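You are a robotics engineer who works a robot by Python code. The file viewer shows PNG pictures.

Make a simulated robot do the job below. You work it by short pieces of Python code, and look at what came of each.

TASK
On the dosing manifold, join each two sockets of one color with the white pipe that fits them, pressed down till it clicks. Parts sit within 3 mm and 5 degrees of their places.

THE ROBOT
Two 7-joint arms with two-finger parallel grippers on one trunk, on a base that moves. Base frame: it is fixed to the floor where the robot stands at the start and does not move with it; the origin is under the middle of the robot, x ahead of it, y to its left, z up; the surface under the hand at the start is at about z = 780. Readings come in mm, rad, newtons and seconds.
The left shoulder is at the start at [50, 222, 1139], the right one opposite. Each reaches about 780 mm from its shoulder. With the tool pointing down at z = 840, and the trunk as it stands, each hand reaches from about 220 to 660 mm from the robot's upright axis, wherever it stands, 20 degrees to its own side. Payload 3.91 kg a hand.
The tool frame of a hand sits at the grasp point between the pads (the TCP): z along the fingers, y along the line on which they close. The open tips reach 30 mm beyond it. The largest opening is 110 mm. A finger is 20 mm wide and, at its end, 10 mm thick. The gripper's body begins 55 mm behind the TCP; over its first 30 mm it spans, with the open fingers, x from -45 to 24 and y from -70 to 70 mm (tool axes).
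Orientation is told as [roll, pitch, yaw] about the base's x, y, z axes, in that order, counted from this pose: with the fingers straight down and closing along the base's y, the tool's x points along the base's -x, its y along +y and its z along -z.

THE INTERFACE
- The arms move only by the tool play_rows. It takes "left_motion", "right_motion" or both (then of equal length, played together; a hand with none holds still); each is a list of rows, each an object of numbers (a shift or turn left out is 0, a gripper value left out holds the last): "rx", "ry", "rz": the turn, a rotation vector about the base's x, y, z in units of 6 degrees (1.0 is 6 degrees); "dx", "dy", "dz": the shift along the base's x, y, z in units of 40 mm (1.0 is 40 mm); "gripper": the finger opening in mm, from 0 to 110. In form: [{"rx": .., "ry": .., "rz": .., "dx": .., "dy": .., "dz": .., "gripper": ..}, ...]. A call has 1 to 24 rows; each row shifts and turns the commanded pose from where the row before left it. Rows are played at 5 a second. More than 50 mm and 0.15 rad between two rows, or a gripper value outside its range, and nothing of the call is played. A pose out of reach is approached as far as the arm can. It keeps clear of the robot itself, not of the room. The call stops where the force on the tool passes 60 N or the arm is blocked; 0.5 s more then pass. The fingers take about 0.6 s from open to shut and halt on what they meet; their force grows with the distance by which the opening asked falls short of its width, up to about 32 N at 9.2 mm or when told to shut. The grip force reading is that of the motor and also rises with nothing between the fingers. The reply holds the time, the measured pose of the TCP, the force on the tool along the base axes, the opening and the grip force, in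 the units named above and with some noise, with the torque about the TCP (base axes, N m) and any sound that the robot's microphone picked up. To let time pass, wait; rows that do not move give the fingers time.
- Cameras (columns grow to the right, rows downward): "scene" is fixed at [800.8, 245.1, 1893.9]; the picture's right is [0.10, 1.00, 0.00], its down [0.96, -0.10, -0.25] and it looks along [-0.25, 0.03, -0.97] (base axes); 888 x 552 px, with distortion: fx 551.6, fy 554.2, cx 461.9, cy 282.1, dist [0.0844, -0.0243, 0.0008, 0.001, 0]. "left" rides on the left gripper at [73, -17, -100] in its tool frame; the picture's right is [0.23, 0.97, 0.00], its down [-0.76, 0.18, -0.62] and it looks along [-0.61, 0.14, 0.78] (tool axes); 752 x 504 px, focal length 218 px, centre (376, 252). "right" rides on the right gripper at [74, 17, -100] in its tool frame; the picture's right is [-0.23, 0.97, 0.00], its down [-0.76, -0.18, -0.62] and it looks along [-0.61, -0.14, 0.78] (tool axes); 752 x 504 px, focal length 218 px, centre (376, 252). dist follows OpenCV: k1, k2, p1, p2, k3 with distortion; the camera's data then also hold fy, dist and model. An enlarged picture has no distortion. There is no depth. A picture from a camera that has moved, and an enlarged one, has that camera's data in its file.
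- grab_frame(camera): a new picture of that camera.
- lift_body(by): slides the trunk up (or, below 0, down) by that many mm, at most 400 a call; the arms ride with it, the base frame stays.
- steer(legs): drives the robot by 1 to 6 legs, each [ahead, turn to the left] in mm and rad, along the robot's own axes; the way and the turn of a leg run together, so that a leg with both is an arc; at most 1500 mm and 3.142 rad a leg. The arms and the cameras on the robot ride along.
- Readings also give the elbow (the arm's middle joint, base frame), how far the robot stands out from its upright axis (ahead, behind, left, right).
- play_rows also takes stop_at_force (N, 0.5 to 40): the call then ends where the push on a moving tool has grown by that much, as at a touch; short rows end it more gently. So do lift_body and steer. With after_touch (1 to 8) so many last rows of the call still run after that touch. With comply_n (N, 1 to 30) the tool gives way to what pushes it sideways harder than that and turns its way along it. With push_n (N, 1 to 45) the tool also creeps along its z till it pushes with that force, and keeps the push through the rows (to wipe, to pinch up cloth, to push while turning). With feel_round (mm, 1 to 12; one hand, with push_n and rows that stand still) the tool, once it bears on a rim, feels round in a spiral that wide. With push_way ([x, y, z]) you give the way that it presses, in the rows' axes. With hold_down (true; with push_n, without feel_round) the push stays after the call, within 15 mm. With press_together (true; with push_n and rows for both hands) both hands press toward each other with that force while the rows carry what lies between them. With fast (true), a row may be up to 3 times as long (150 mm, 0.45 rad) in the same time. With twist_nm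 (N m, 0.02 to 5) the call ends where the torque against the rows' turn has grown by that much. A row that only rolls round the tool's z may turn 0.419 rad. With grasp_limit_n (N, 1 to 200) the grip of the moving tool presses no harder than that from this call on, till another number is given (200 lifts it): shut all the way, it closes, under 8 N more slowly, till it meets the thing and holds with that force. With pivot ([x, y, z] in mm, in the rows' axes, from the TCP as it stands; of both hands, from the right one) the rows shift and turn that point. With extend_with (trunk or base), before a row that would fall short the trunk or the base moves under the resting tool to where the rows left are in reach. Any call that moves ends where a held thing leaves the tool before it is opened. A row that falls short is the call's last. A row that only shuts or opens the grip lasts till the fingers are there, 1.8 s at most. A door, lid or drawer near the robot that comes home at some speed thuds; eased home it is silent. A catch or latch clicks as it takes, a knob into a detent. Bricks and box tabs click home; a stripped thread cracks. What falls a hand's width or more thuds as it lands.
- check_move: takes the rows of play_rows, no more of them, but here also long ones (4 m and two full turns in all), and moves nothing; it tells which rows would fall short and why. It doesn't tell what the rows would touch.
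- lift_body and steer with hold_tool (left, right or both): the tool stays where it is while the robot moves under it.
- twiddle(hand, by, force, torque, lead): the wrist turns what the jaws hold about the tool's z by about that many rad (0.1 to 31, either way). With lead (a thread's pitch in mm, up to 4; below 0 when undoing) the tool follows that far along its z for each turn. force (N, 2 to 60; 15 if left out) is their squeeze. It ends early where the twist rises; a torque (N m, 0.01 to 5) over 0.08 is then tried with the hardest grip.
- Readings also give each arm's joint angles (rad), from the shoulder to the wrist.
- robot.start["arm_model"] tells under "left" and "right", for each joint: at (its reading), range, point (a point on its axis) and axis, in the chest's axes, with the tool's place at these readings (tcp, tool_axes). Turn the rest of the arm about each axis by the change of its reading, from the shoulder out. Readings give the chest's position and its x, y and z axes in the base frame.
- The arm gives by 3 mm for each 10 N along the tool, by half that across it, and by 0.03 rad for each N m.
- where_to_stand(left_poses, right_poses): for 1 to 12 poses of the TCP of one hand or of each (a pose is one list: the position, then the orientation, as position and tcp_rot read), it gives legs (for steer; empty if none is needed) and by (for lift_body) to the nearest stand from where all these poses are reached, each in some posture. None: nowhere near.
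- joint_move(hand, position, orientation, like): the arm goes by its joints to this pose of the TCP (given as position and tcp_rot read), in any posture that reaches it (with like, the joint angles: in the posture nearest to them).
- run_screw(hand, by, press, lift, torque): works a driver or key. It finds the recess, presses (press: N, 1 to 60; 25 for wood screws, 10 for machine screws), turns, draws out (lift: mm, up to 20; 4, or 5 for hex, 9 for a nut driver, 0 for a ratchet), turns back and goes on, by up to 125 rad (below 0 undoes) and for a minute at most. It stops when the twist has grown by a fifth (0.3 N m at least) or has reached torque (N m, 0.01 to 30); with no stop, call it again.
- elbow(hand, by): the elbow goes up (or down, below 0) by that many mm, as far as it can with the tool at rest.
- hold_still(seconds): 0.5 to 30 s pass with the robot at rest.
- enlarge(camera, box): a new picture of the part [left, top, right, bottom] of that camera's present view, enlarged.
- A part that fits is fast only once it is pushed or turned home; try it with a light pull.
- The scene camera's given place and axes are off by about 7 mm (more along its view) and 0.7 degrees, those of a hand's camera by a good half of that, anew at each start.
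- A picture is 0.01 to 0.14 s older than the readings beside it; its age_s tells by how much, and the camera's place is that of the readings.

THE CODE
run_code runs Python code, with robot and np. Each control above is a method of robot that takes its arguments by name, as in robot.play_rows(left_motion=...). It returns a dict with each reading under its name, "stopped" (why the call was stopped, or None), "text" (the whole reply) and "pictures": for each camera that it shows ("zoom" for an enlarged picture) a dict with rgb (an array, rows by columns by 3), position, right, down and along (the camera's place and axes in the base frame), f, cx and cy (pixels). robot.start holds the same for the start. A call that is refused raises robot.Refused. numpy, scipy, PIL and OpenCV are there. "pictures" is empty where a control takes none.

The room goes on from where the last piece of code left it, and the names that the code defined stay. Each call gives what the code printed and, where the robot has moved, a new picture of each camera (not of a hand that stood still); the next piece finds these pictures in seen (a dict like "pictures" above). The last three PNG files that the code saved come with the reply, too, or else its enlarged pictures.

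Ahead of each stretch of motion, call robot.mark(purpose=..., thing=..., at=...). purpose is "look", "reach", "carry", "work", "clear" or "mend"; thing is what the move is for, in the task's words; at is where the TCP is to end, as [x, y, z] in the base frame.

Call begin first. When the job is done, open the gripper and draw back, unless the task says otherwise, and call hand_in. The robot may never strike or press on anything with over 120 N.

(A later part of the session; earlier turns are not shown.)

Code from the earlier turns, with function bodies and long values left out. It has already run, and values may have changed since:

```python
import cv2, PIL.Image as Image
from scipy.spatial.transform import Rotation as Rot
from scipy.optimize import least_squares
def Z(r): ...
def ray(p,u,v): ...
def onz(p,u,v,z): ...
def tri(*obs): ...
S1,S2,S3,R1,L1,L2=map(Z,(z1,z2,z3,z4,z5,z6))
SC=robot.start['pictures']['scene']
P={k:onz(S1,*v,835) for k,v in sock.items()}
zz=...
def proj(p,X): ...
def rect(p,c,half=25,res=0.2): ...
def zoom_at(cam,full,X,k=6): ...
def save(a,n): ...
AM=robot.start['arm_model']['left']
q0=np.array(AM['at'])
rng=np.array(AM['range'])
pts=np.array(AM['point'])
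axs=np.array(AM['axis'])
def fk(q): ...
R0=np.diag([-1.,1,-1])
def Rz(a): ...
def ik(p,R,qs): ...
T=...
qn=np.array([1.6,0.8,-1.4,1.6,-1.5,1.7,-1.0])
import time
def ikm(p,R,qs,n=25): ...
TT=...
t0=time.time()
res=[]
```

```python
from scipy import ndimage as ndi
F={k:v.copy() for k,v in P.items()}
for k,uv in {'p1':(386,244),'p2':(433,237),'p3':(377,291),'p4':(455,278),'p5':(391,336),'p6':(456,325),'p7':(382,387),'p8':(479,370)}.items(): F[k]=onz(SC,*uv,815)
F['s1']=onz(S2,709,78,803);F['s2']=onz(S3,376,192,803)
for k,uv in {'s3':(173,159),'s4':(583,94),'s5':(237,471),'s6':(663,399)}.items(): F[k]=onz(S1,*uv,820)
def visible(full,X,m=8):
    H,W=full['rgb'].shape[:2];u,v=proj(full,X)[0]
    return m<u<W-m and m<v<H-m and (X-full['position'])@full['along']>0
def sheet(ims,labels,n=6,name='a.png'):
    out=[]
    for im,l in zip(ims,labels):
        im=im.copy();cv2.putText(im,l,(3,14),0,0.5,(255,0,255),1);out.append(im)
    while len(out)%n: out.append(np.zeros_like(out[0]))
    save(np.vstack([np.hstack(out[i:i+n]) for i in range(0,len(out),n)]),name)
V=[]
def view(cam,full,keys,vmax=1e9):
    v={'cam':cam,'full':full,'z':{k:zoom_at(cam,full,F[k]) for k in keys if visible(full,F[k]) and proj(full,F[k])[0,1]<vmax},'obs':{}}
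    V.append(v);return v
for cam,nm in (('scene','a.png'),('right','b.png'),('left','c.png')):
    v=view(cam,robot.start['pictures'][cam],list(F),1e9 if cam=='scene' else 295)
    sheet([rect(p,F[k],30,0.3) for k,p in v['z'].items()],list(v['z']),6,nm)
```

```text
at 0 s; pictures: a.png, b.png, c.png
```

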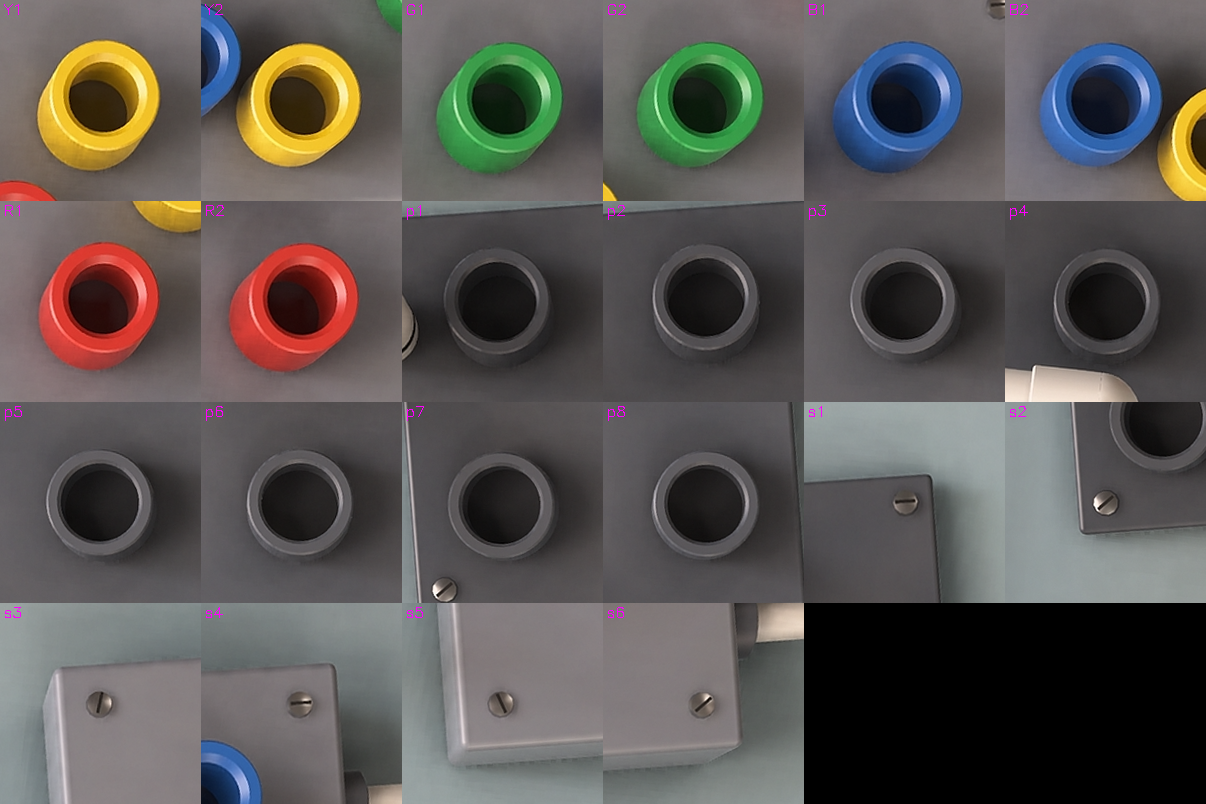

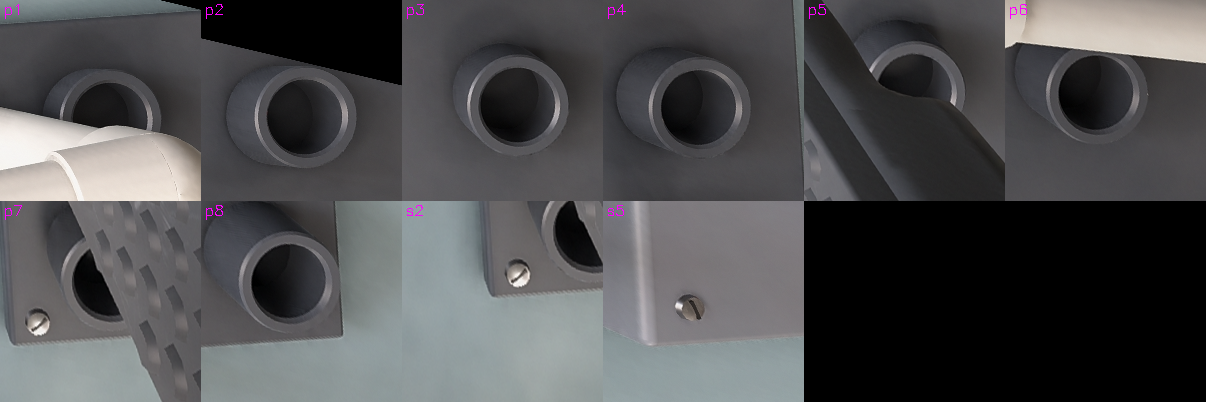

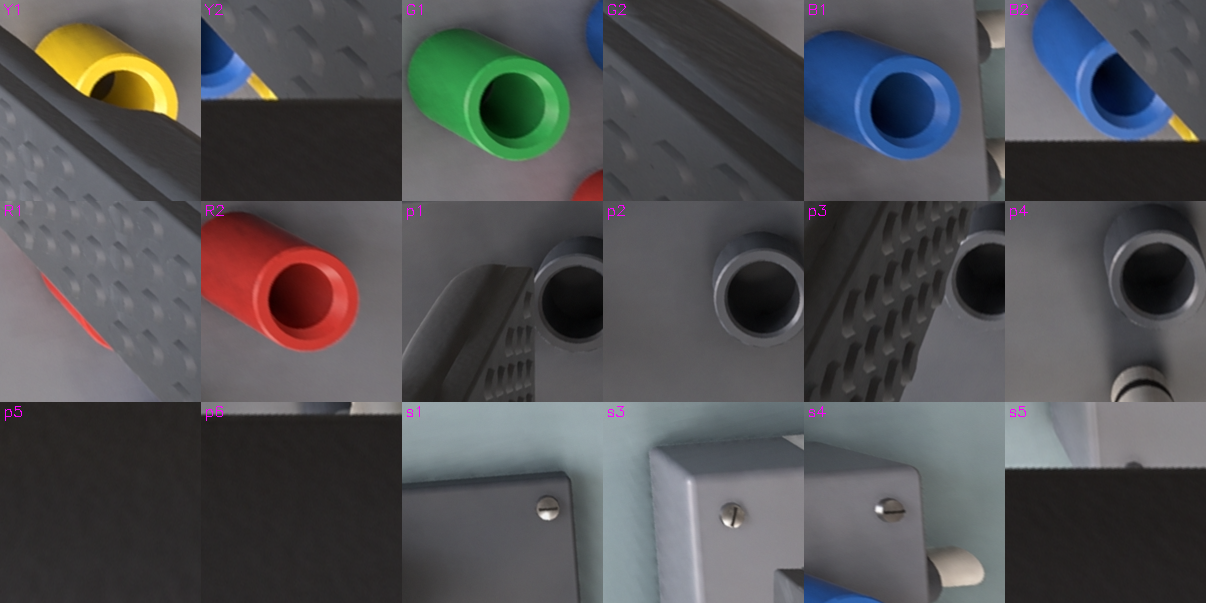

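```python
def fitc(im,res,R,ratio=None,search=20,c0=None,rs=0.06):
    f=cv2.GaussianBlur(im.astype(np.float32),(0,0),1.0)
    f=np.sqrt(f+5)
    gx=cv2.Sobel(f,cv2.CV_32F,1,0);gy=cv2.Sobel(f,cv2.CV_32F,0,1)
    Gxx=(gx*gx).sum(2);Gyy=(gy*gy).sum(2);Gxy=(gx*gy).sum(2)
    a=np.linspace(0,2*np.pi,120,endpoint=False);ca,sa=np.cos(a),np.sin(a)
    def sc(cx,cy,r):
        X=(cx[:,None]+r*ca).astype(np.float32);Y=(cy[:,None]+r*sa).astype(np.float32)
        xx,yy,xy=[cv2.remap(G,X,Y,cv2.INTER_LINEAR) for G in (Gxx,Gyy,Gxy)]
        rad=np.sqrt(np.maximum(xx*ca*ca+yy*sa*sa+2*xy*ca*sa,0));tan=np.sqrt(np.maximum(xx+yy-rad**2,0))
        return np.sqrt(np.maximum(rad-2*tan,0)).mean(1)
    c=np.array([(im.shape[1]-1)/2]*2) if c0 is None else np.array(c0,float);r=R/res
    for s,st,rr in ((search/res,1.5,np.linspace(1-rs,1+rs,7)),(2,0.25,np.linspace(0.98,1.02,9))):
        g=np.arange(-s,s+1e-6,st);CX,CY=[m.ravel() for m in np.meshgrid(c[0]+g,c[1]+g)]
        best=(-1,)
        for k in rr:
            v=sc(CX,CY,r*k)+(sc(CX,CY,r*k*ratio) if ratio else 0);i=v.argmax()
            if v[i]>best[0]: best=(v[i],CX[i],CY[i],r*k)
        c=np.array(best[1:3]);r=best[3]
    return c,r,best[0]
CAL={'scene':np.zeros(6),'left':np.zeros(6),'right':np.zeros(6)}
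def camR(p): return np.stack([p['right'],p['down'],p['along']],1)
def cor(p,cam,c=None):
    c=CAL[cam] if c is None else c
    R=camR(p);q=dict(p);q['position']=np.array(p['position'])+R@c[:3]
    R2=R@cv2.Rodrigues(np.radians(c[3:6]))[0]
    q['right'],q['down'],q['along']=R2.T
    return q
def measure(v,keys,search=20,name='a.png',half=42):
    ims=[];ls=[]
    for k in keys:
        p=cor(v['z'][k],v['cam']);res=0.25
        im=rect(p,F[k],half,res)
        R,ratio=(3.7,None) if k[0]=='s' else ((15.6,0.8) if k[0]=='p' else (16.0,0.8))
        c,r,s=fitc(im,res,R,ratio,search)
        X=F[k]+np.array([c[1]*res-half,c[0]*res-half,0]);u,w=proj(p,X)[0]
        v['obs'][k]=np.array([(u-p['cx'])/p['f'],(w-p['cy'])/p['f'],1]);v.setdefault('rad',{})[k]=r*res/(p['position'][2]-F[k][2])
        h=8 if k[0]=='s' else 20
        im=rect(p,X,h,h/100)
        for rr in [1]+([ratio] if ratio else []):
            for a in np.linspace(0,2*np.pi,36,endpoint=False):
                im[int(round(100+r*res*rr*100/h*np.sin(a))),int(round(100+r*res*rr*100/h*np.cos(a)))]=(0,255,255)
        ims.append(im);ls.append('%s %.1f %.2f'%(k,r*res,s))
    sheet(ims,ls,6,name)
measure(V[0],list(F),4,'a.png')
measure(V[1],['p1','p2','p3','p4','p6','p8','s2','s5'],12,'b.png')
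measure(V[2],['Y1','G1','B1','B2','R2','p1','p2','p3','p4','s1','s3','s4'],28,'c.png',48)
```

```text
at 0 s; pictures: a.png, b.png, c.png
```

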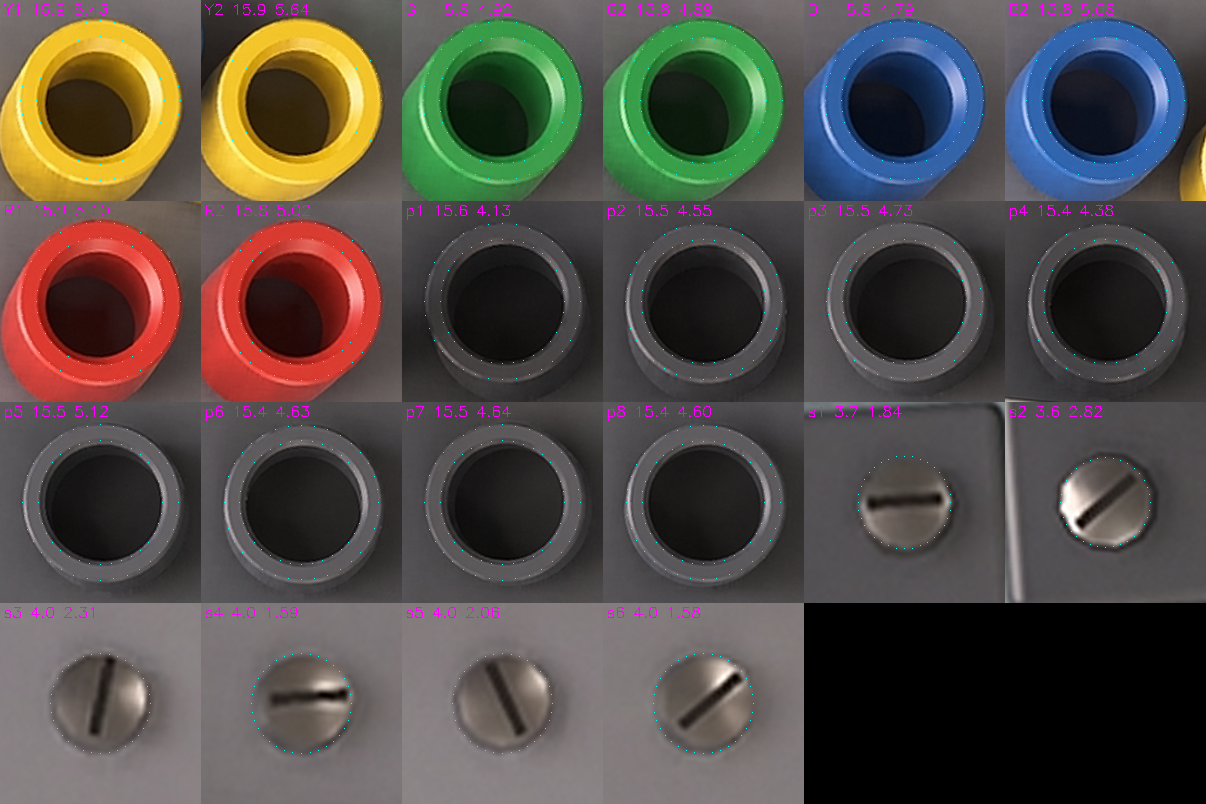

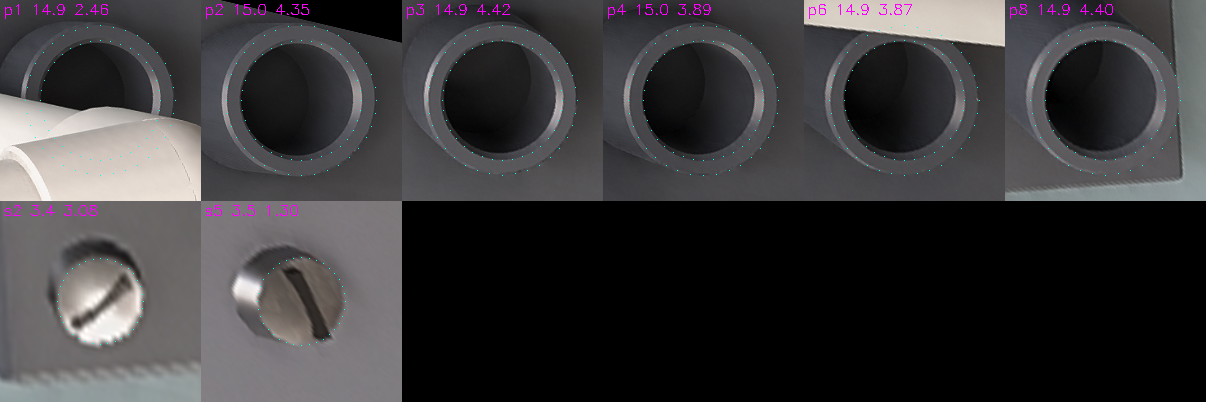

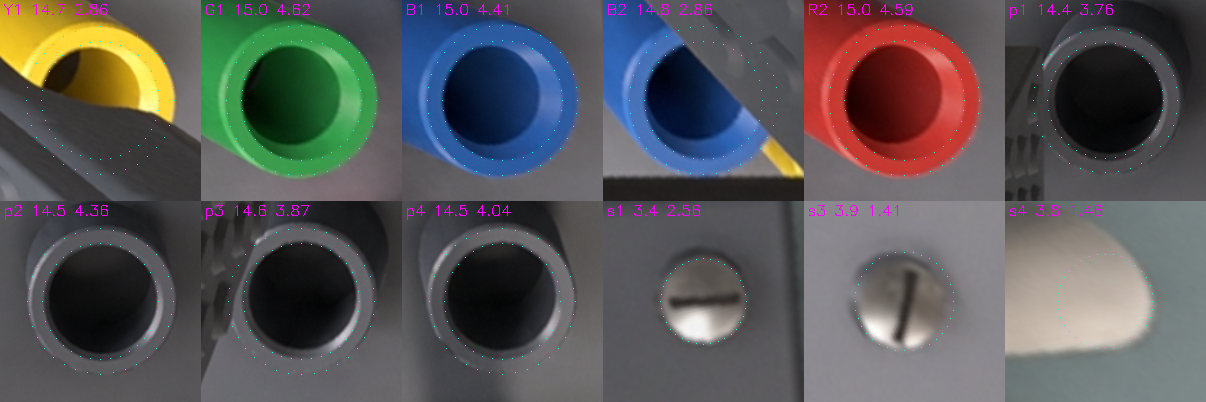

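```python
V[2]['obs'].pop('s4');V[2]['obs'].pop('Y1')
KEYS=list(F)
def grp(k): return 0 if k[0] in 'YGBR' else 1 if k[0]=='p' else 2 if k in('s1','s2') else 3
def BA(verbose=True):
    cams=['scene','left','right'];nK=len(KEYS);nV=len(V)
    def unpack(x):
        c={n:x[6*i:6*i+6] for i,n in enumerate(cams)};z=x[18:22];rad=x[22:24];xy=x[24:24+2*nK].reshape(-1,2)
        return c,{k:np.r_[xy[i],z[grp(k)]] for i,k in enumerate(KEYS)},rad,x[24+2*nK:].reshape(-1,6)
    def f(x,rep=False):
        c,G,rad,dv=unpack(x);r=[]
        r+=list(c['scene']/[7,7,12,.7,.7,.7])+list(c['left']/[4,4,6,.4,.4,.4])+list(c['right']/[4,4,6,.4,.4,.4])
        r+=list((dv/[.4,.4,.4,.03,.03,.03]).ravel())
        for j,v in enumerate(V):
            p=cor(v['full'],v['cam'],c[v['cam']]+dv[j]);R=camR(p);e=[]
            for k,o in v['obs'].items():
                d=R@o;X=p['position']+d*(G[k][2]-p['position'][2])/d[2]
                s=0.2 if k[0]!='s' else 0.35
                r+=list((X-G[k])[:2]/s);e.append((k,float(np.linalg.norm((X-G[k])[:2]).round(2))))
                if grp(k)<2: r.append((v['rad'][k]*(p['position'][2]-G[k][2])-rad[grp(k)])/0.25)
            if rep: print(v['cam'],dv[j],e)
        return np.array(r)
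    x=np.r_[np.concatenate([CAL[c] for c in cams]),F['Y1'][2],F['p1'][2],F['s1'][2],F['s3'][2],16,15.5,np.array([F[k][:2] for k in KEYS]).ravel(),np.zeros(6*nV)]
    s=least_squares(f,x,loss='soft_l1',f_scale=2)
    c,G,rad,dv=unpack(s.x);CAL.update(c);F.update(G)
    for j,v in enumerate(V): v['dv']=dv[j]
    sd=np.sqrt(np.diag(np.linalg.inv(s.jac.T@s.jac)))
    if verbose:
        f(s.x,True)
    for i,n in enumerate(cams): print(n,c[n],'sd',sd[6*i:6*i+6])
    print('z',s.x[18:22],sd[18:22],'rad',rad,'sd xy',sd[24:26])
    for cc in 'RGBY':
        d=F[cc+'2']-F[cc+'1'];print(cc,F[cc+'1'],F[cc+'2'],'mid',(F[cc+'1']+F[cc+'2'])/2,np.linalg.norm(d).round(2),np.degrees(np.arctan2(d[1],d[0])).round(2))
BA()
print([np.linalg.norm(F['p%d'%i]-F['p%d'%(i+1)]).round(2) for i in (1,3,5,7)])
s2,s3,r1,l1=cor(S2,'scene'),cor(S3,'scene'),cor(R1,'right'),cor(L1,'left')
print('A elbow',tri((s2,111,184),(l1,97,260),(r1,72,318)),tri((s2,341,112),(r1,400,156)))
print('B elbow',tri((s2,504,323),(r1,445,375)),tri((s2,686,324),(r1,660,355)))
print('C elbow',tri((s3,235,78),(cor(Z(zz[1]),'right'),320,235)))
```

```text
scene [ 0.01  0.02  0.01 -0.    0.   -0.  ] [('Y1', 0.0), ('Y2', 0.0), ('G1', 0.07), ('G2', 0.0), ('B1', 0.03), ('B2', 0.16), ('R1', 0.0), ('R2', 0.06), ('p1', 0.06), ('p2', 0.15), ('p3', 0.15), ('p4', 0.13), ('p5', 0.0), ('p6', 0.04), ('p7', 0.0), ('p8', 0.06), ('s1', 0.13), ('s2', 0.27), ('s3', 0.23), ('s4', 0.0), ('s5', 0.17), ('s6', 0.0)]
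right [ 0.01 -0.01  0.01 -0.    0.   -0.  ] [('p1', 0.23), ('p2', 0.05), ('p3', 0.11), ('p4', 0.14), ('p6', 0.04), ('p8', 0.06), ('s2', 0.27), ('s5', 0.17)]
left [-0.02  0.   -0.03 -0.   -0.    0.  ] [('G1', 0.07), ('B1', 0.03), ('B2', 0.16), ('R2', 0.06), ('p1', 0.28), ('p2', 0.21), ('p3', 0.3), ('p4', 0.24), ('s1', 0.13), ('s3', 0.23)]
scene [ 4.25  5.78  8.08 -0.32  0.57 -0.16] sd [4.88 5.4  9.88 0.21 0.23 0.26]
left [-1.73  0.24 -8.54 -0.01 -0.41  0.13] sd [3.2  3.05 4.37 0.14 0.2  0.21]
right [ 0.78 -1.2   1.64 -0.36  0.17 -0.14] sd [3.2  2.92 4.51 0.12 0.19 0.22]
z [824.35 796.95 784.26 805.5 ] [5.99 6.25 6.39 6.2 ] rad [15.87 15.62] sd xy [3.96 5.31]
R [488.59 444.16 824.35] [477.   604.15 824.35] mid [482.79 524.16 824.35] 160.4 94.14
G [430.64 550.59 824.35] [530.72 557.82 824.35] mid [480.68 554.2  824.35] 100.34 4.13
B [416.28 609.87 824.35] [556.65 479.08 824.35] mid [486.47 544.47 824.35] 191.86 -42.98
Y [446.25 471.33 824.35] [569.04 515.46 824.35] mid [507.64 493.39 824.35] 130.48 19.77
[np.float64(100.4), np.float64(160.61), np.float64(130.38), np.float64(191.64)]
A elbow (array([467.88, -31.82, 896.17]), [1.3, 1.2, 0.3]) (array([440.88,  96.03, 901.74]), [0.8, 0.8])
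B elbow (array([554.36, 170.19, 844.78]), [0.9, 0.9]) (array([565.69, 272.24, 854.82]), [0.8, 0.8])
C elbow (array([671.2 ,  17.21, 817.72]), [0.3, 0.3])
at 0 s; pictures: none, as the robot has not moved
```

```python
SPAN={'R':160.,'G':100.,'B':191.,'Y':130.}
PIPE={'R':np.array([751,6,818,0,0,-8.5]),'G':np.array([560,221,849,0,0,83.6]),'B':np.array([828,174,872,0,0,-30.5]),'Y':np.array([454,32,899,0,-2,102.])}
HH={'R':38.,'G':65.,'B':92.,'Y':119.}
RB,RS,SL=10.0,11.8,19.0
def pR(x): return Rot.from_euler('xyz',x[3:6],degrees=True).as_matrix()
def prims(x,L,H,rb=None,rs=None):
    rb=rb or RB;rs=rs or RS
    R=pR(x);W=lambda *a:x[:3]+R@np.array(a,float);out=[('c',W(-L/2+SL,0,0),W(L/2-SL,0,0),rb)]
    for s in(-1,1):
        e=W(s*L/2,0,0)
        out+=[('c',e,W(s*(L/2-SL),0,0),rs),('c',e,W(s*L/2,0,-14),rs),('s',e,e,rs),('c',W(s*L/2,0,-SL),W(s*L/2,0,-H+7),rb)]
    return out
def segdist(o,d,a,b):
    pa=(a-o)-d*(d@(a-o))[:,None];pb=(b-o)-d*(d@(b-o))[:,None];e=pb-pa
    t=np.clip(-(pa*e).sum(1)/((e*e).sum(1)+1e-9),0,1)
    return np.linalg.norm(pa+e*t[:,None],axis=1)
def edges(p,pr,smm):
    o=p['position'];img=p.setdefault('_g',cv2.GaussianBlur(p['rgb'].astype(np.float32),(0,0),0.8));Hh,Ww=img.shape[:2];out=[]
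    for i,(ty,a,b,r) in enumerate(pr):
        if ty=='c':
            n=np.cross(b-a,a-o);n/=np.linalg.norm(n);ln=np.linalg.norm(b-a);t=np.arange(1.5,ln-1,2.0)/ln
            C=np.vstack([a+(b-a)*t[:,None]]*2);N=np.vstack([np.tile(n,(len(t),1)),np.tile(-n,(len(t),1))])
        else:
            w=(a-o)/np.linalg.norm(a-o);u=np.cross(w,[1,0.1,0]);u/=np.linalg.norm(u);an=np.linspace(0,6.283,36,endpoint=False)
            N=np.cos(an)[:,None]*u+np.sin(an)[:,None]*np.cross(w,u);C=np.tile(a,(36,1))
        if len(C)==0: continue
        X=C+N*r;d=X-o;d/=np.linalg.norm(d,axis=1)[:,None];ok=(d@p['along'])>0.1
        for j,(_,a2,b2,r2) in enumerate(pr):
            if j!=i: ok&=segdist(o,d,a2,b2)>r2-0.15
        for Xi,Ni in zip(X[ok],N[ok]):
            s=np.arange(-smm-1,smm+1.01,0.08);uv=proj(p,Xi+s[:,None]*Ni)
            if uv.min()<2 or uv[:,0].max()>Ww-3 or uv[:,1].max()>Hh-3: continue
            c=cv2.remap(img,uv[None,:,0].astype(np.float32),uv[None,:,1].astype(np.float32),cv2.INTER_LINEAR)[0]
            f=c[:,0]+1.0*(c[:,0]-c[:,2]);g=-ndi.gaussian_filter1d(f,2,order=1);k=g[12:-12].argmax()+12
            if f[k-10]-f[k+10]<18 or c[k-10].min()<95: continue
            out.append((i,*uv[k]))
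    return np.array(out).reshape(-1,3)
def fitpipe(c,pics,x0,free=(0,1,2,3,4,5),searches=(5,2.5,1.2,1.0),name='a.png',extra=False,prior=None,show=True):
    x=np.r_[np.array(x0,float),SPAN[c],RB,RS];free=list(free)+([6,7,8] if extra else [])
    for smm in searches:
        E=[edges(p,prims(x,x[6],HH[c],x[7],x[8]),smm) for p in pics]
        D=[]
        for p,e in zip(pics,E):
            d=np.c_[(e[:,1]-p['cx'])/p['f'],(e[:,2]-p['cy'])/p['f'],np.ones(len(e))]@camR(p).T;D.append(d/np.linalg.norm(d,axis=1)[:,None])
        def f(y):
            xx=x.copy();xx[free]=y;pr=prims(xx,xx[6],HH[c],xx[7],xx[8]);r=[]
            for p,e,d in zip(pics,E,D):
                for i,(ty,a,b,rr) in enumerate(pr):
                    m=e[:,0]==i
                    if m.any(): r.append(segdist(p['position'],d[m],a-(b-a),b+(b-a))-rr)
            if prior is not None: r.append(prior(xx))
            return np.concatenate(r)
        s=least_squares(f,x[free],loss='cauchy',f_scale=max(0.25,smm/5));x[free]=s.x
    sd=np.sqrt(np.diag(np.linalg.pinv(s.jac.T@s.jac)))*0.5
    print(c,x,'n',[len(e) for e in E],'med',np.median(np.abs(s.fun)).round(2),'sd',sd)
    if show:
        ims=[]
        for p,e in zip(pics,E):
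            im=p['rgb'].copy()
            for _,u,v in e: cv2.circle(im,(int(round(u)),int(round(v))),2,(255,0,0),-1)
            an=np.linspace(0,6.283,40)
            for sg in(-1,1):
                X=x[:3]+np.c_[sg*x[6]/2+x[7]*np.cos(an),x[7]*np.sin(an),-HH[c]+0*an]@pR(x).T
                cv2.polylines(im,[proj(p,X).round().astype(np.int32)],True,(0,255,0),1)
            ims.append(cv2.resize(im,(660,int(660*im.shape[0]/im.shape[1])),interpolation=cv2.INTER_AREA)[:408])
        sheet(ims,['']*len(ims),2,name)
    return x[:6]
def zbox(cam,full,X,m=6):
    H,W=full['rgb'].shape[:2];uv=proj(cor(full,cam),X);lo=np.maximum(uv.min(0)-m,0);hi=np.minimum(uv.max(0)+m,[W,H])
    return Z(robot.enlarge(camera=cam,box=[int(lo[0]),int(lo[1]),int(hi[0]),int(hi[1])]))
def corners(c,x):
    return x[:3]+np.array([[a*(SPAN[c]/2+14),b*14,z] for a in(-1,1) for b in(-1,1) for z in(14,-HH[c])])@pR(x).T
SP=robot.start['pictures']
PV={c:[('scene',zbox('scene',SC,corners(c,PIPE[c])))] for c in 'RGBY'}
for c in 'RGY': PV[c].append(('right',zbox('right',SP['right'],corners(c,PIPE[c]))))
for c in 'GY': PV[c].append(('left',zbox('left',SP['left'],corners(c,PIPE[c]))))
for c,n in zip('RGY','abc'): PIPE[c]=fitpipe(c,[cor(p,cam) for cam,p in PV[c]],PIPE[c],name=n+'.png',extra=True)
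PIPE['B']=fitpipe('B',[cor(p,cam) for cam,p in PV['B']],PIPE['B'],free=(0,1,2,5),show=False)
```

```text
R [750.25   4.89 818.64  -1.15   0.03  -9.06 160.42  10.15  11.98] n [164, 95] med 0.07 sd [0.16 0.06 0.2  1.33 0.28 0.07 0.36 0.04 0.08]
G [560.71 221.4  852.79  -0.24   0.26  83.84 100.42  10.11  11.88] n [123, 111, 48] med 0.06 sd [0.05 0.12 0.16 0.22 0.17 0.08 0.15 0.05 0.07]
Y [454.88  32.58 899.47   0.72  -3.39 101.94 130.44  10.08  11.85] n [267, 218, 142] med 0.07 sd [0.05 0.11 0.16 0.06 0.09 0.05 0.11 0.03 0.07]
B [829.82 172.14 875.48   0.     0.   -30.53 191.    10.    11.8 ] n [224] med 0.1 sd [0.11 0.1  1.11 0.04]
at 0 s; pictures: a.png, b.png, c.png
```

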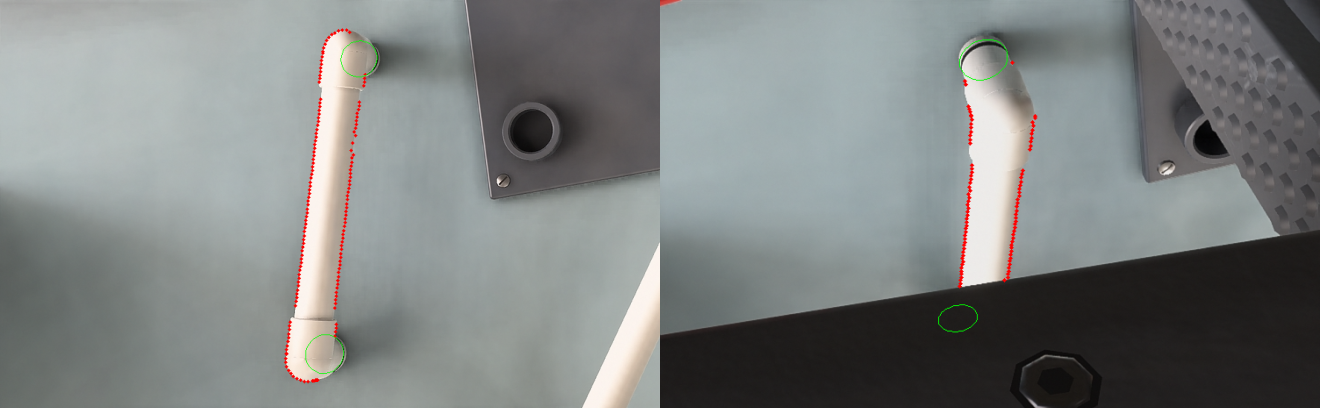

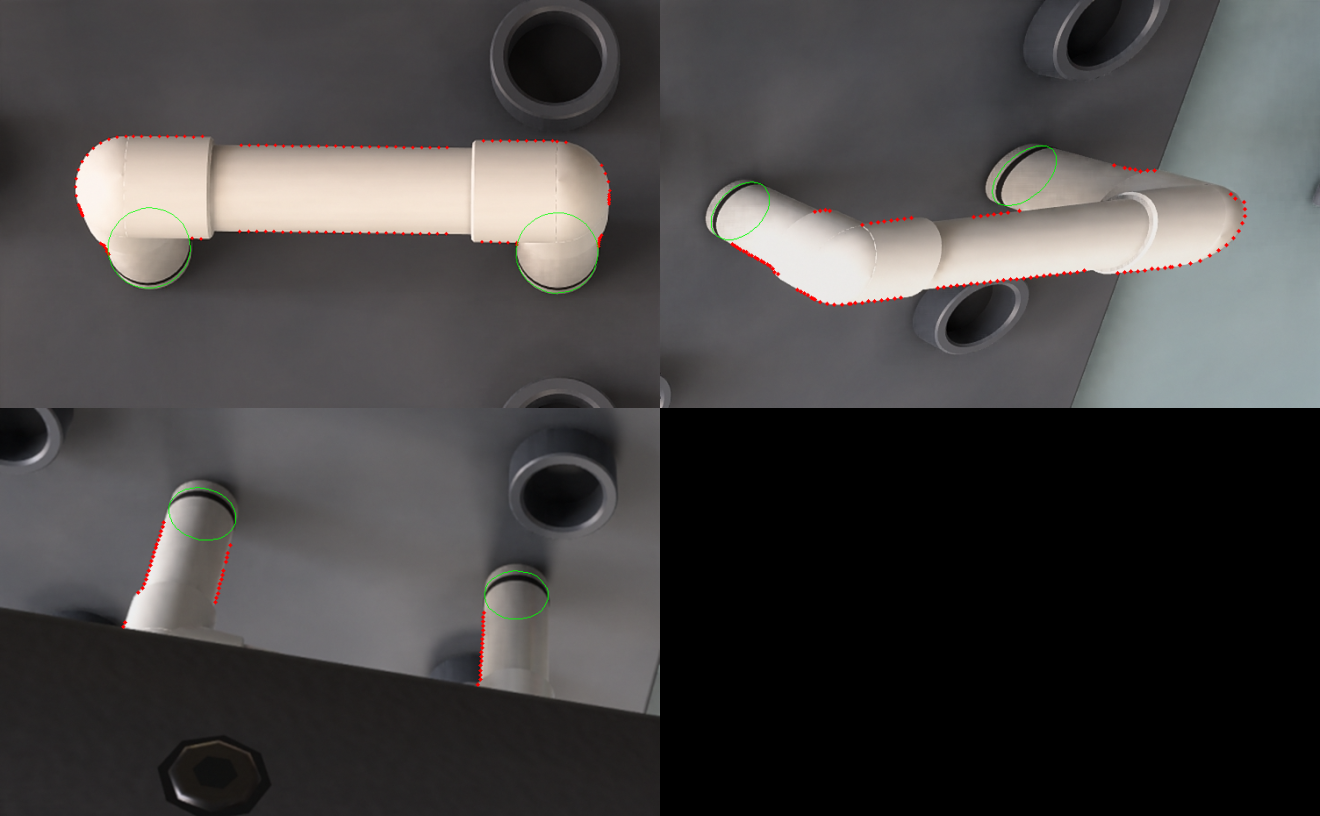

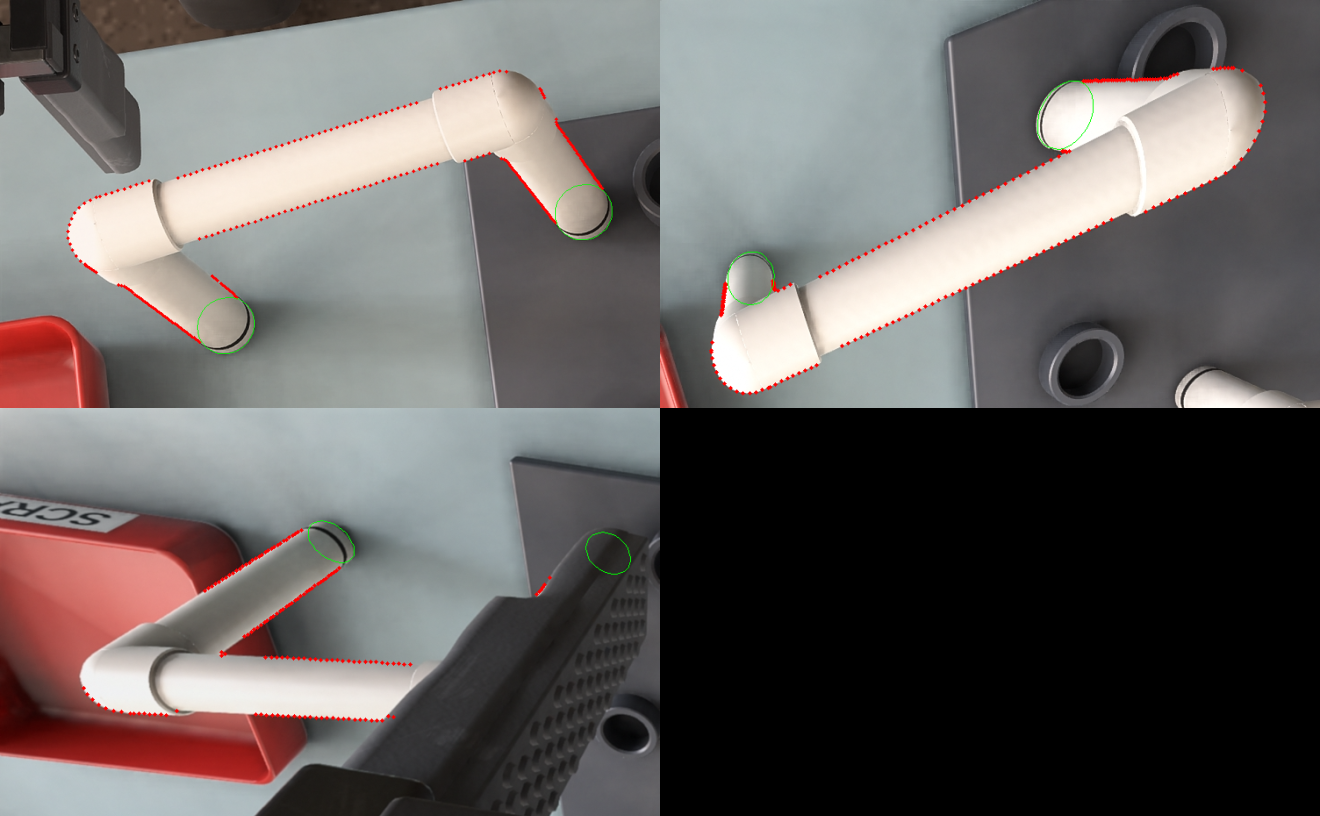

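```python
HH.update(R=44.,G=70.,B=96.,Y=122.);SL=20.
L,th=180,-0.25
b=np.array([L*np.sin(th)/th,L*(1-np.cos(th))/th,1139.3])
tgt=np.array([735,15,1000.])
for seed in ([1.6,0.6,-1.5,1.3,-1.5,1.6,-2.2],[1.2,0.5,-0.9,1.3,-2.1,1.9,-2.4],[2.0,0.5,-2.1,1.3,-1.0,1.4,-2.2]):
    q,e=ik(Rz(-th)@(tgt-b),Rz(np.radians(-9)-th)@R0,np.array(seed));print(q,e)
    path=np.array([Rz(th)@fk(q0+(q-q0)*t)[0]+b for t in np.linspace(0,1,11)])
    d=(path[-1]-path[0]);d/=np.linalg.norm(d)
    print(np.linalg.norm(np.cross(path-path[0],d),axis=1).max(),path[[2,4,6,8]].round(0).tolist())
```

```text
[ 1.83  0.54 -1.83  1.33 -1.32  1.51 -2.29] 4.867548486562785e-06
154.962632037523 [[613.0, 223.0, 1060.0], [642.0, 244.0, 1008.0], [673.0, 164.0, 960.0], [696.0, 60.0, 955.0]]
[ 1.83  0.54 -1.82  1.33 -1.33  1.51 -2.29] 1.394466104133272e-05
155.25931060417133 [[613.0, 223.0, 1060.0], [642.0, 244.0, 1008.0], [673.0, 164.0, 960.0], [696.0, 61.0, 955.0]]
[ 1.97  0.49 -2.07  1.33 -1.15  1.38 -2.33] 6.667929452712685e-07
140.17531961679705 [[610.0, 220.0, 1055.0], [639.0, 226.0, 1001.0], [665.0, 131.0, 956.0], [683.0, 32.0, 951.0]]
at 0 s; pictures: none, as the robot has not moved
```

```python
robot.mark(purpose='reach',thing='white pipe for the red sockets',at=[742,10,1010])
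r=robot.steer(legs=[[180,-0.25]]);print(r['text'])
after_drive=r
if not r['stopped']:
    b=np.array(r['chest position']);th=r['robot x, y, heading'][2]
    tgt=np.array([742,10,1010.])
    q,e=ik(Rz(-th)@(tgt-b),Rz(np.radians(-9)-th)@R0,np.array([1.6,0.6,-1.5,1.3,-1.5,1.6,-2.2]));print(q,e)
    print('hand gap',np.linalg.norm(tgt[:2]-np.array(r['right_position'])[:2]))
```

```text
time_s: 1.8
left_position: [553.9, 116.5, 1046.6]
left_tcp_rot: [0.0, 0.001, -0.258]
left_contact_force: [-0.2, 0.0, 0.9]
left_torque: [0.0, -0.01, -0.04]
left_width: 110.0
left_grasp_force: 0.0
left_joint angles: [-0.44, 2.272, 0.623, 2.213, -1.016, 1.264, -2.22]
left_elbow: [434.6, 364.5, 1310.7]
right_position: [630.9, -197.6, 1056.6]
right_tcp_rot: [0.0, 0.0, -0.259]
right_contact_force: [0.6, -0.2, 0.2]
right_torque: [-0.03, -0.03, -0.03]
right_width: 110.1
right_grasp_force: 0.2
right_joint angles: [1.709, 0.3, -1.415, 1.363, -1.48, 1.787, -2.059]
right_elbow: [426.3, -391.7, 1181.0]
trunk travel left (down, up): [-381.0, 101.0]
robot x, y, heading: [171.8, -21.3, -0.257]
stands out: [532.0, 293.0, 514.0, 357.0]
chest position: [174.0, -23.1, 1139.1]
chest axes: [[0.9667, -0.2559, -0.0003], [0.2559, 0.9667, 0.0001], [0.0002, -0.0001, 1.0]]
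[ 1.87  0.5  -1.87  1.26 -1.28  1.51 -2.33] 6.554188881287602e-06
hand gap 235.4590622592386
at 2 s; pictures: scene, right, left
```

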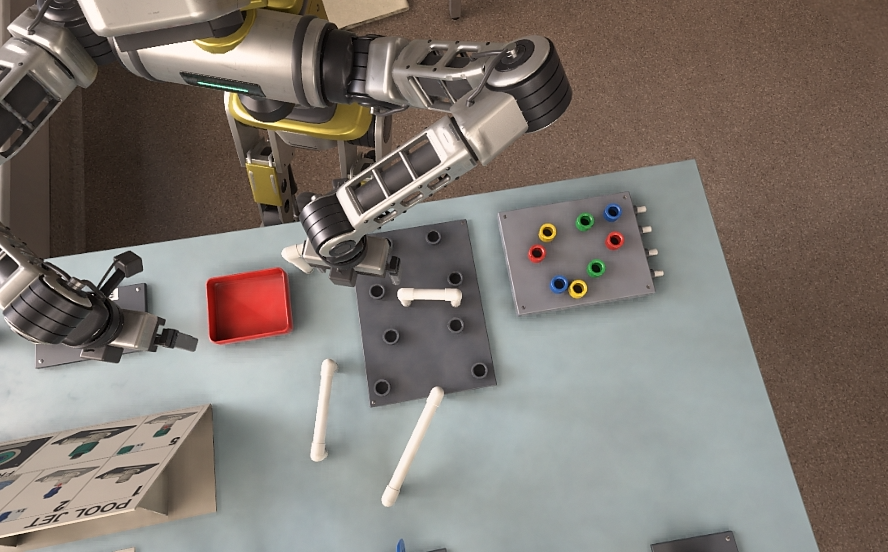

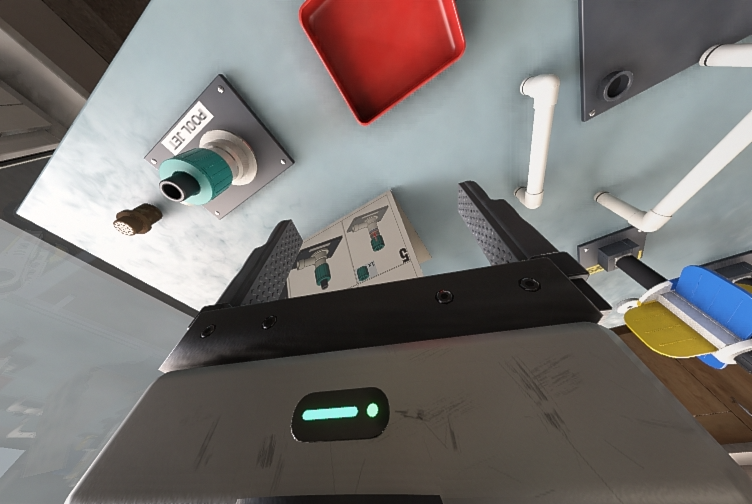

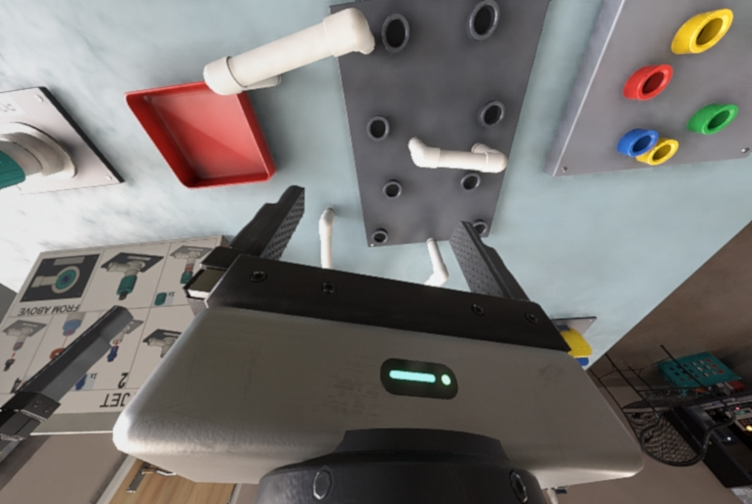

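```python
def view(cam,full,keys):
    c=cor(full,cam)
    v={'cam':cam,'full':full,'z':{k:zoom_at(cam,c,F[k],5) for k in keys if visible(c,F[k])},'obs':{}}
    V.append(v);return v
def grab(cam,n=6):
    ps=[robot.grab_frame(camera=cam)['pictures'][cam] for i in range(n)]
    p=dict(ps[-1])
    for k in('position','right','down','along'): p[k]=np.mean([a[k] for a in ps],0)
    p['sd']=np.std([a['position'] for a in ps],0)
    return p
fl,fr=grab('left'),grab('right');print(fl['sd'],fl['position'],seen['left']['position'],after_drive['pictures'].keys())
v=view('left',fl,['p1','p2','p3','p4','p5','p6','p7','s2','s5','Y1','R1','B2','G2','Y2']);measure(v,list(v['z']),8,'a.png')
v=view('right',fr,['p7','s2']);measure(v,list(v['z']),8,'b.png')
for c in 'RGBY': PV[c].append(('left',zbox('left',fl,corners(c,PIPE[c]))))
for c in 'RB': PV[c].append(('right',zbox('right',fr,corners(c,PIPE[c]))))
BA()
```

```text
[0. 0. 0.] [ 478.5  118.6 1146.2] [ 478.5  118.6 1146.2] dict_keys([])
scene [ 0.01  0.02  0.01 -0.    0.   -0.  ] [('Y1', 0.09), ('Y2', 0.03), ('G1', 0.08), ('G2', 0.05), ('B1', 0.06), ('B2', 0.05), ('R1', 0.07), ('R2', 0.06), ('p1', 0.17), ('p2', 0.14), ('p3', 0.17), ('p4', 0.12), ('p5', 0.14), ('p6', 0.06), ('p7', 0.4), ('p8', 0.08), ('s1', 0.16), ('s2', 0.3), ('s3', 0.24), ('s4', 0.0), ('s5', 0.21), ('s6', 0.0)]
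right [-0.31 -0.08  0.41 -0.01 -0.02 -0.01] [('p1', 0.27), ('p2', 0.11), ('p3', 0.05), ('p4', 0.12), ('p6', 0.16), ('p8', 0.08), ('s2', 0.53), ('s5', 0.23)]
left [ 0.44 -0.16  0.3   0.01  0.01  0.05] [('G1', 0.08), ('B1', 0.06), ('B2', 0.16), ('R2', 0.06), ('p1', 0.3), ('p2', 0.43), ('p3', 0.37), ('p4', 0.46), ('s1', 0.16), ('s3', 0.24)]
left [-0.48  0.16 -0.33 -0.01 -0.01 -0.05] [('p1', 0.19), ('p2', 0.76), ('p3', 0.3), ('p4', 0.22), ('p5', 0.14), ('p6', 0.16), ('p7', 0.41), ('s2', 0.33), ('s5', 0.35), ('Y1', 0.09), ('R1', 0.07), ('B2', 0.16), ('G2', 0.05), ('Y2', 0.03)]
right [ 0.33  0.09 -0.39  0.01  0.02  0.01] [('p7', 0.15), ('s2', 0.18)]
scene [ 1.66  5.65 11.39 -0.35  0.7  -0.32] sd [4.26 4.58 4.52 0.17 0.17 0.18]
left [-3.45  0.44 -7.68 -0.14 -0.29 -0.01] sd [2.87 2.7  4.1  0.08 0.14 0.15]
right [ 1.94  0.22  3.18 -0.29  0.3  -0.25] sd [2.5  2.6  3.94 0.11 0.15 0.16]
z [825.31 797.3  784.94 806.08] [4.29 4.35 4.39 4.34] rad [15.81 15.46] sd xy [3.83 4.01]
R [489.12 443.35 825.31] [477.01 602.88 825.31] mid [483.07 523.11 825.31] 159.99 94.34
G [430.92 549.27 825.31] [530.74 556.7  825.31] mid [480.83 552.99 825.31] 100.09 4.25
B [416.45 608.37 825.31] [556.75 478.43 825.31] mid [486.6  543.4  825.31] 191.23 -42.8
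Y [446.89 470.28 825.31] [569.04 514.58 825.31] mid [507.97 492.43 825.31] 129.93 19.94
at 2 s; pictures: a.png, b.png
```

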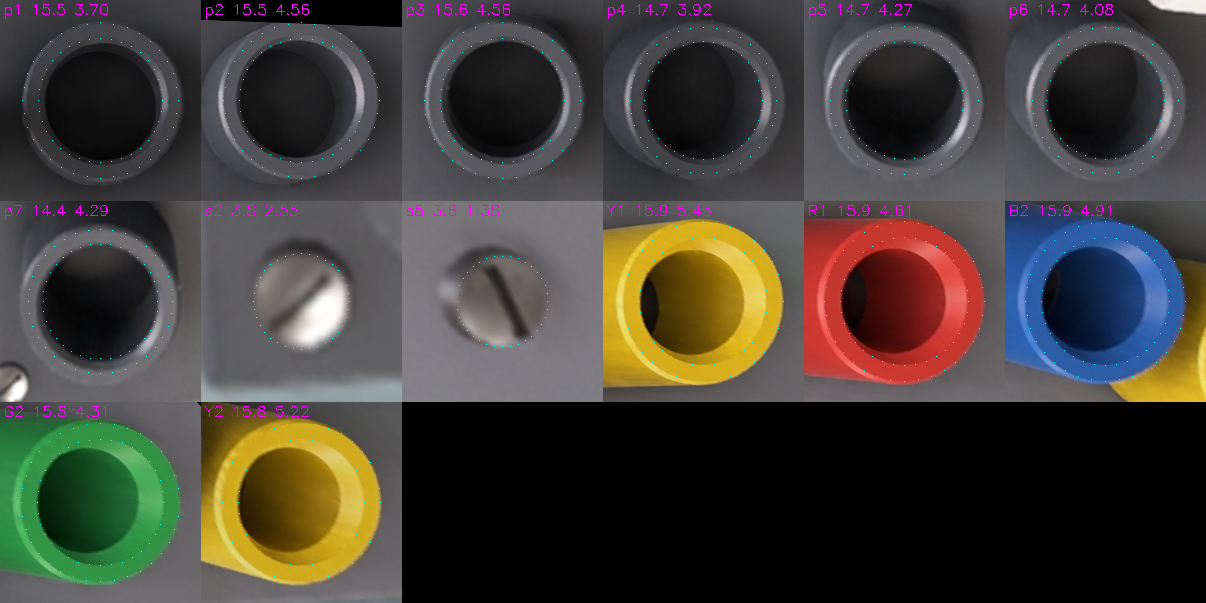

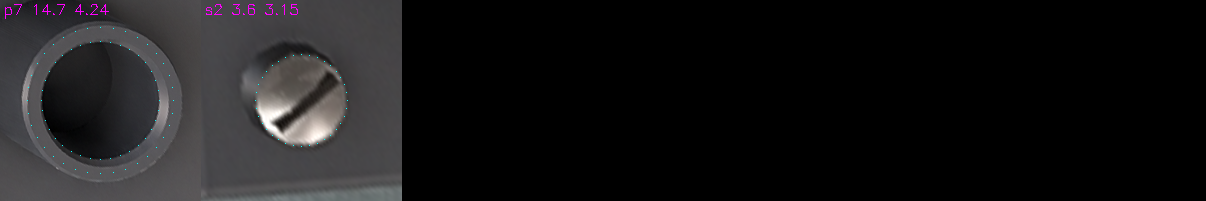

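```python
robot.mark(purpose='reach',thing='white pipe for the red sockets',at=[742,10,1005])
try:
    r=robot.joint_move(hand='left',position=[742,10,1005],orientation=[0,0,float(np.radians(-9))],like=[1.75,0.52,-1.7,1.26,-1.42,1.55,-2.31]);print(r['text'])
except robot.Refused as e: print('refused',e)
```

```text
time_s: 6.4
left_position: [741.6, 9.7, 1005.6]
left_tcp_rot: [0.001, 0.0, -0.157]
left_contact_force: [-0.4, 0.3, -0.1]
left_torque: [0.01, -0.02, 0.01]
left_width: 110.0
left_grasp_force: 0.1
left_joint angles: [1.742, 0.529, -1.67, 1.267, -1.426, 1.602, -2.306]
left_elbow: [565.7, 239.0, 1185.1]
right_position: [631.1, -197.6, 1056.8]
right_tcp_rot: [0.0, 0.0, -0.259]
right_contact_force: [0.0, 0.5, 0.6]
right_torque: [0.0, -0.03, 0.01]
right_width: 110.1
right_grasp_force: 0.1
right_joint angles: [1.709, 0.3, -1.415, 1.363, -1.48, 1.787, -2.059]
right_elbow: [426.3, -391.7, 1181.0]
trunk travel left (down, up): [-381.0, 101.0]
robot x, y, heading: [170.8, -20.2, -0.26]
stands out: [588.0, 293.0, 421.0, 357.0]
chest position: [174.3, -23.0, 1139.2]
chest axes: [[0.9666, -0.2561, 0.0001], [0.2561, 0.9666, -0.0001], [-0.0001, 0.0001, 1.0]]
at 6 s; pictures: scene, left
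```

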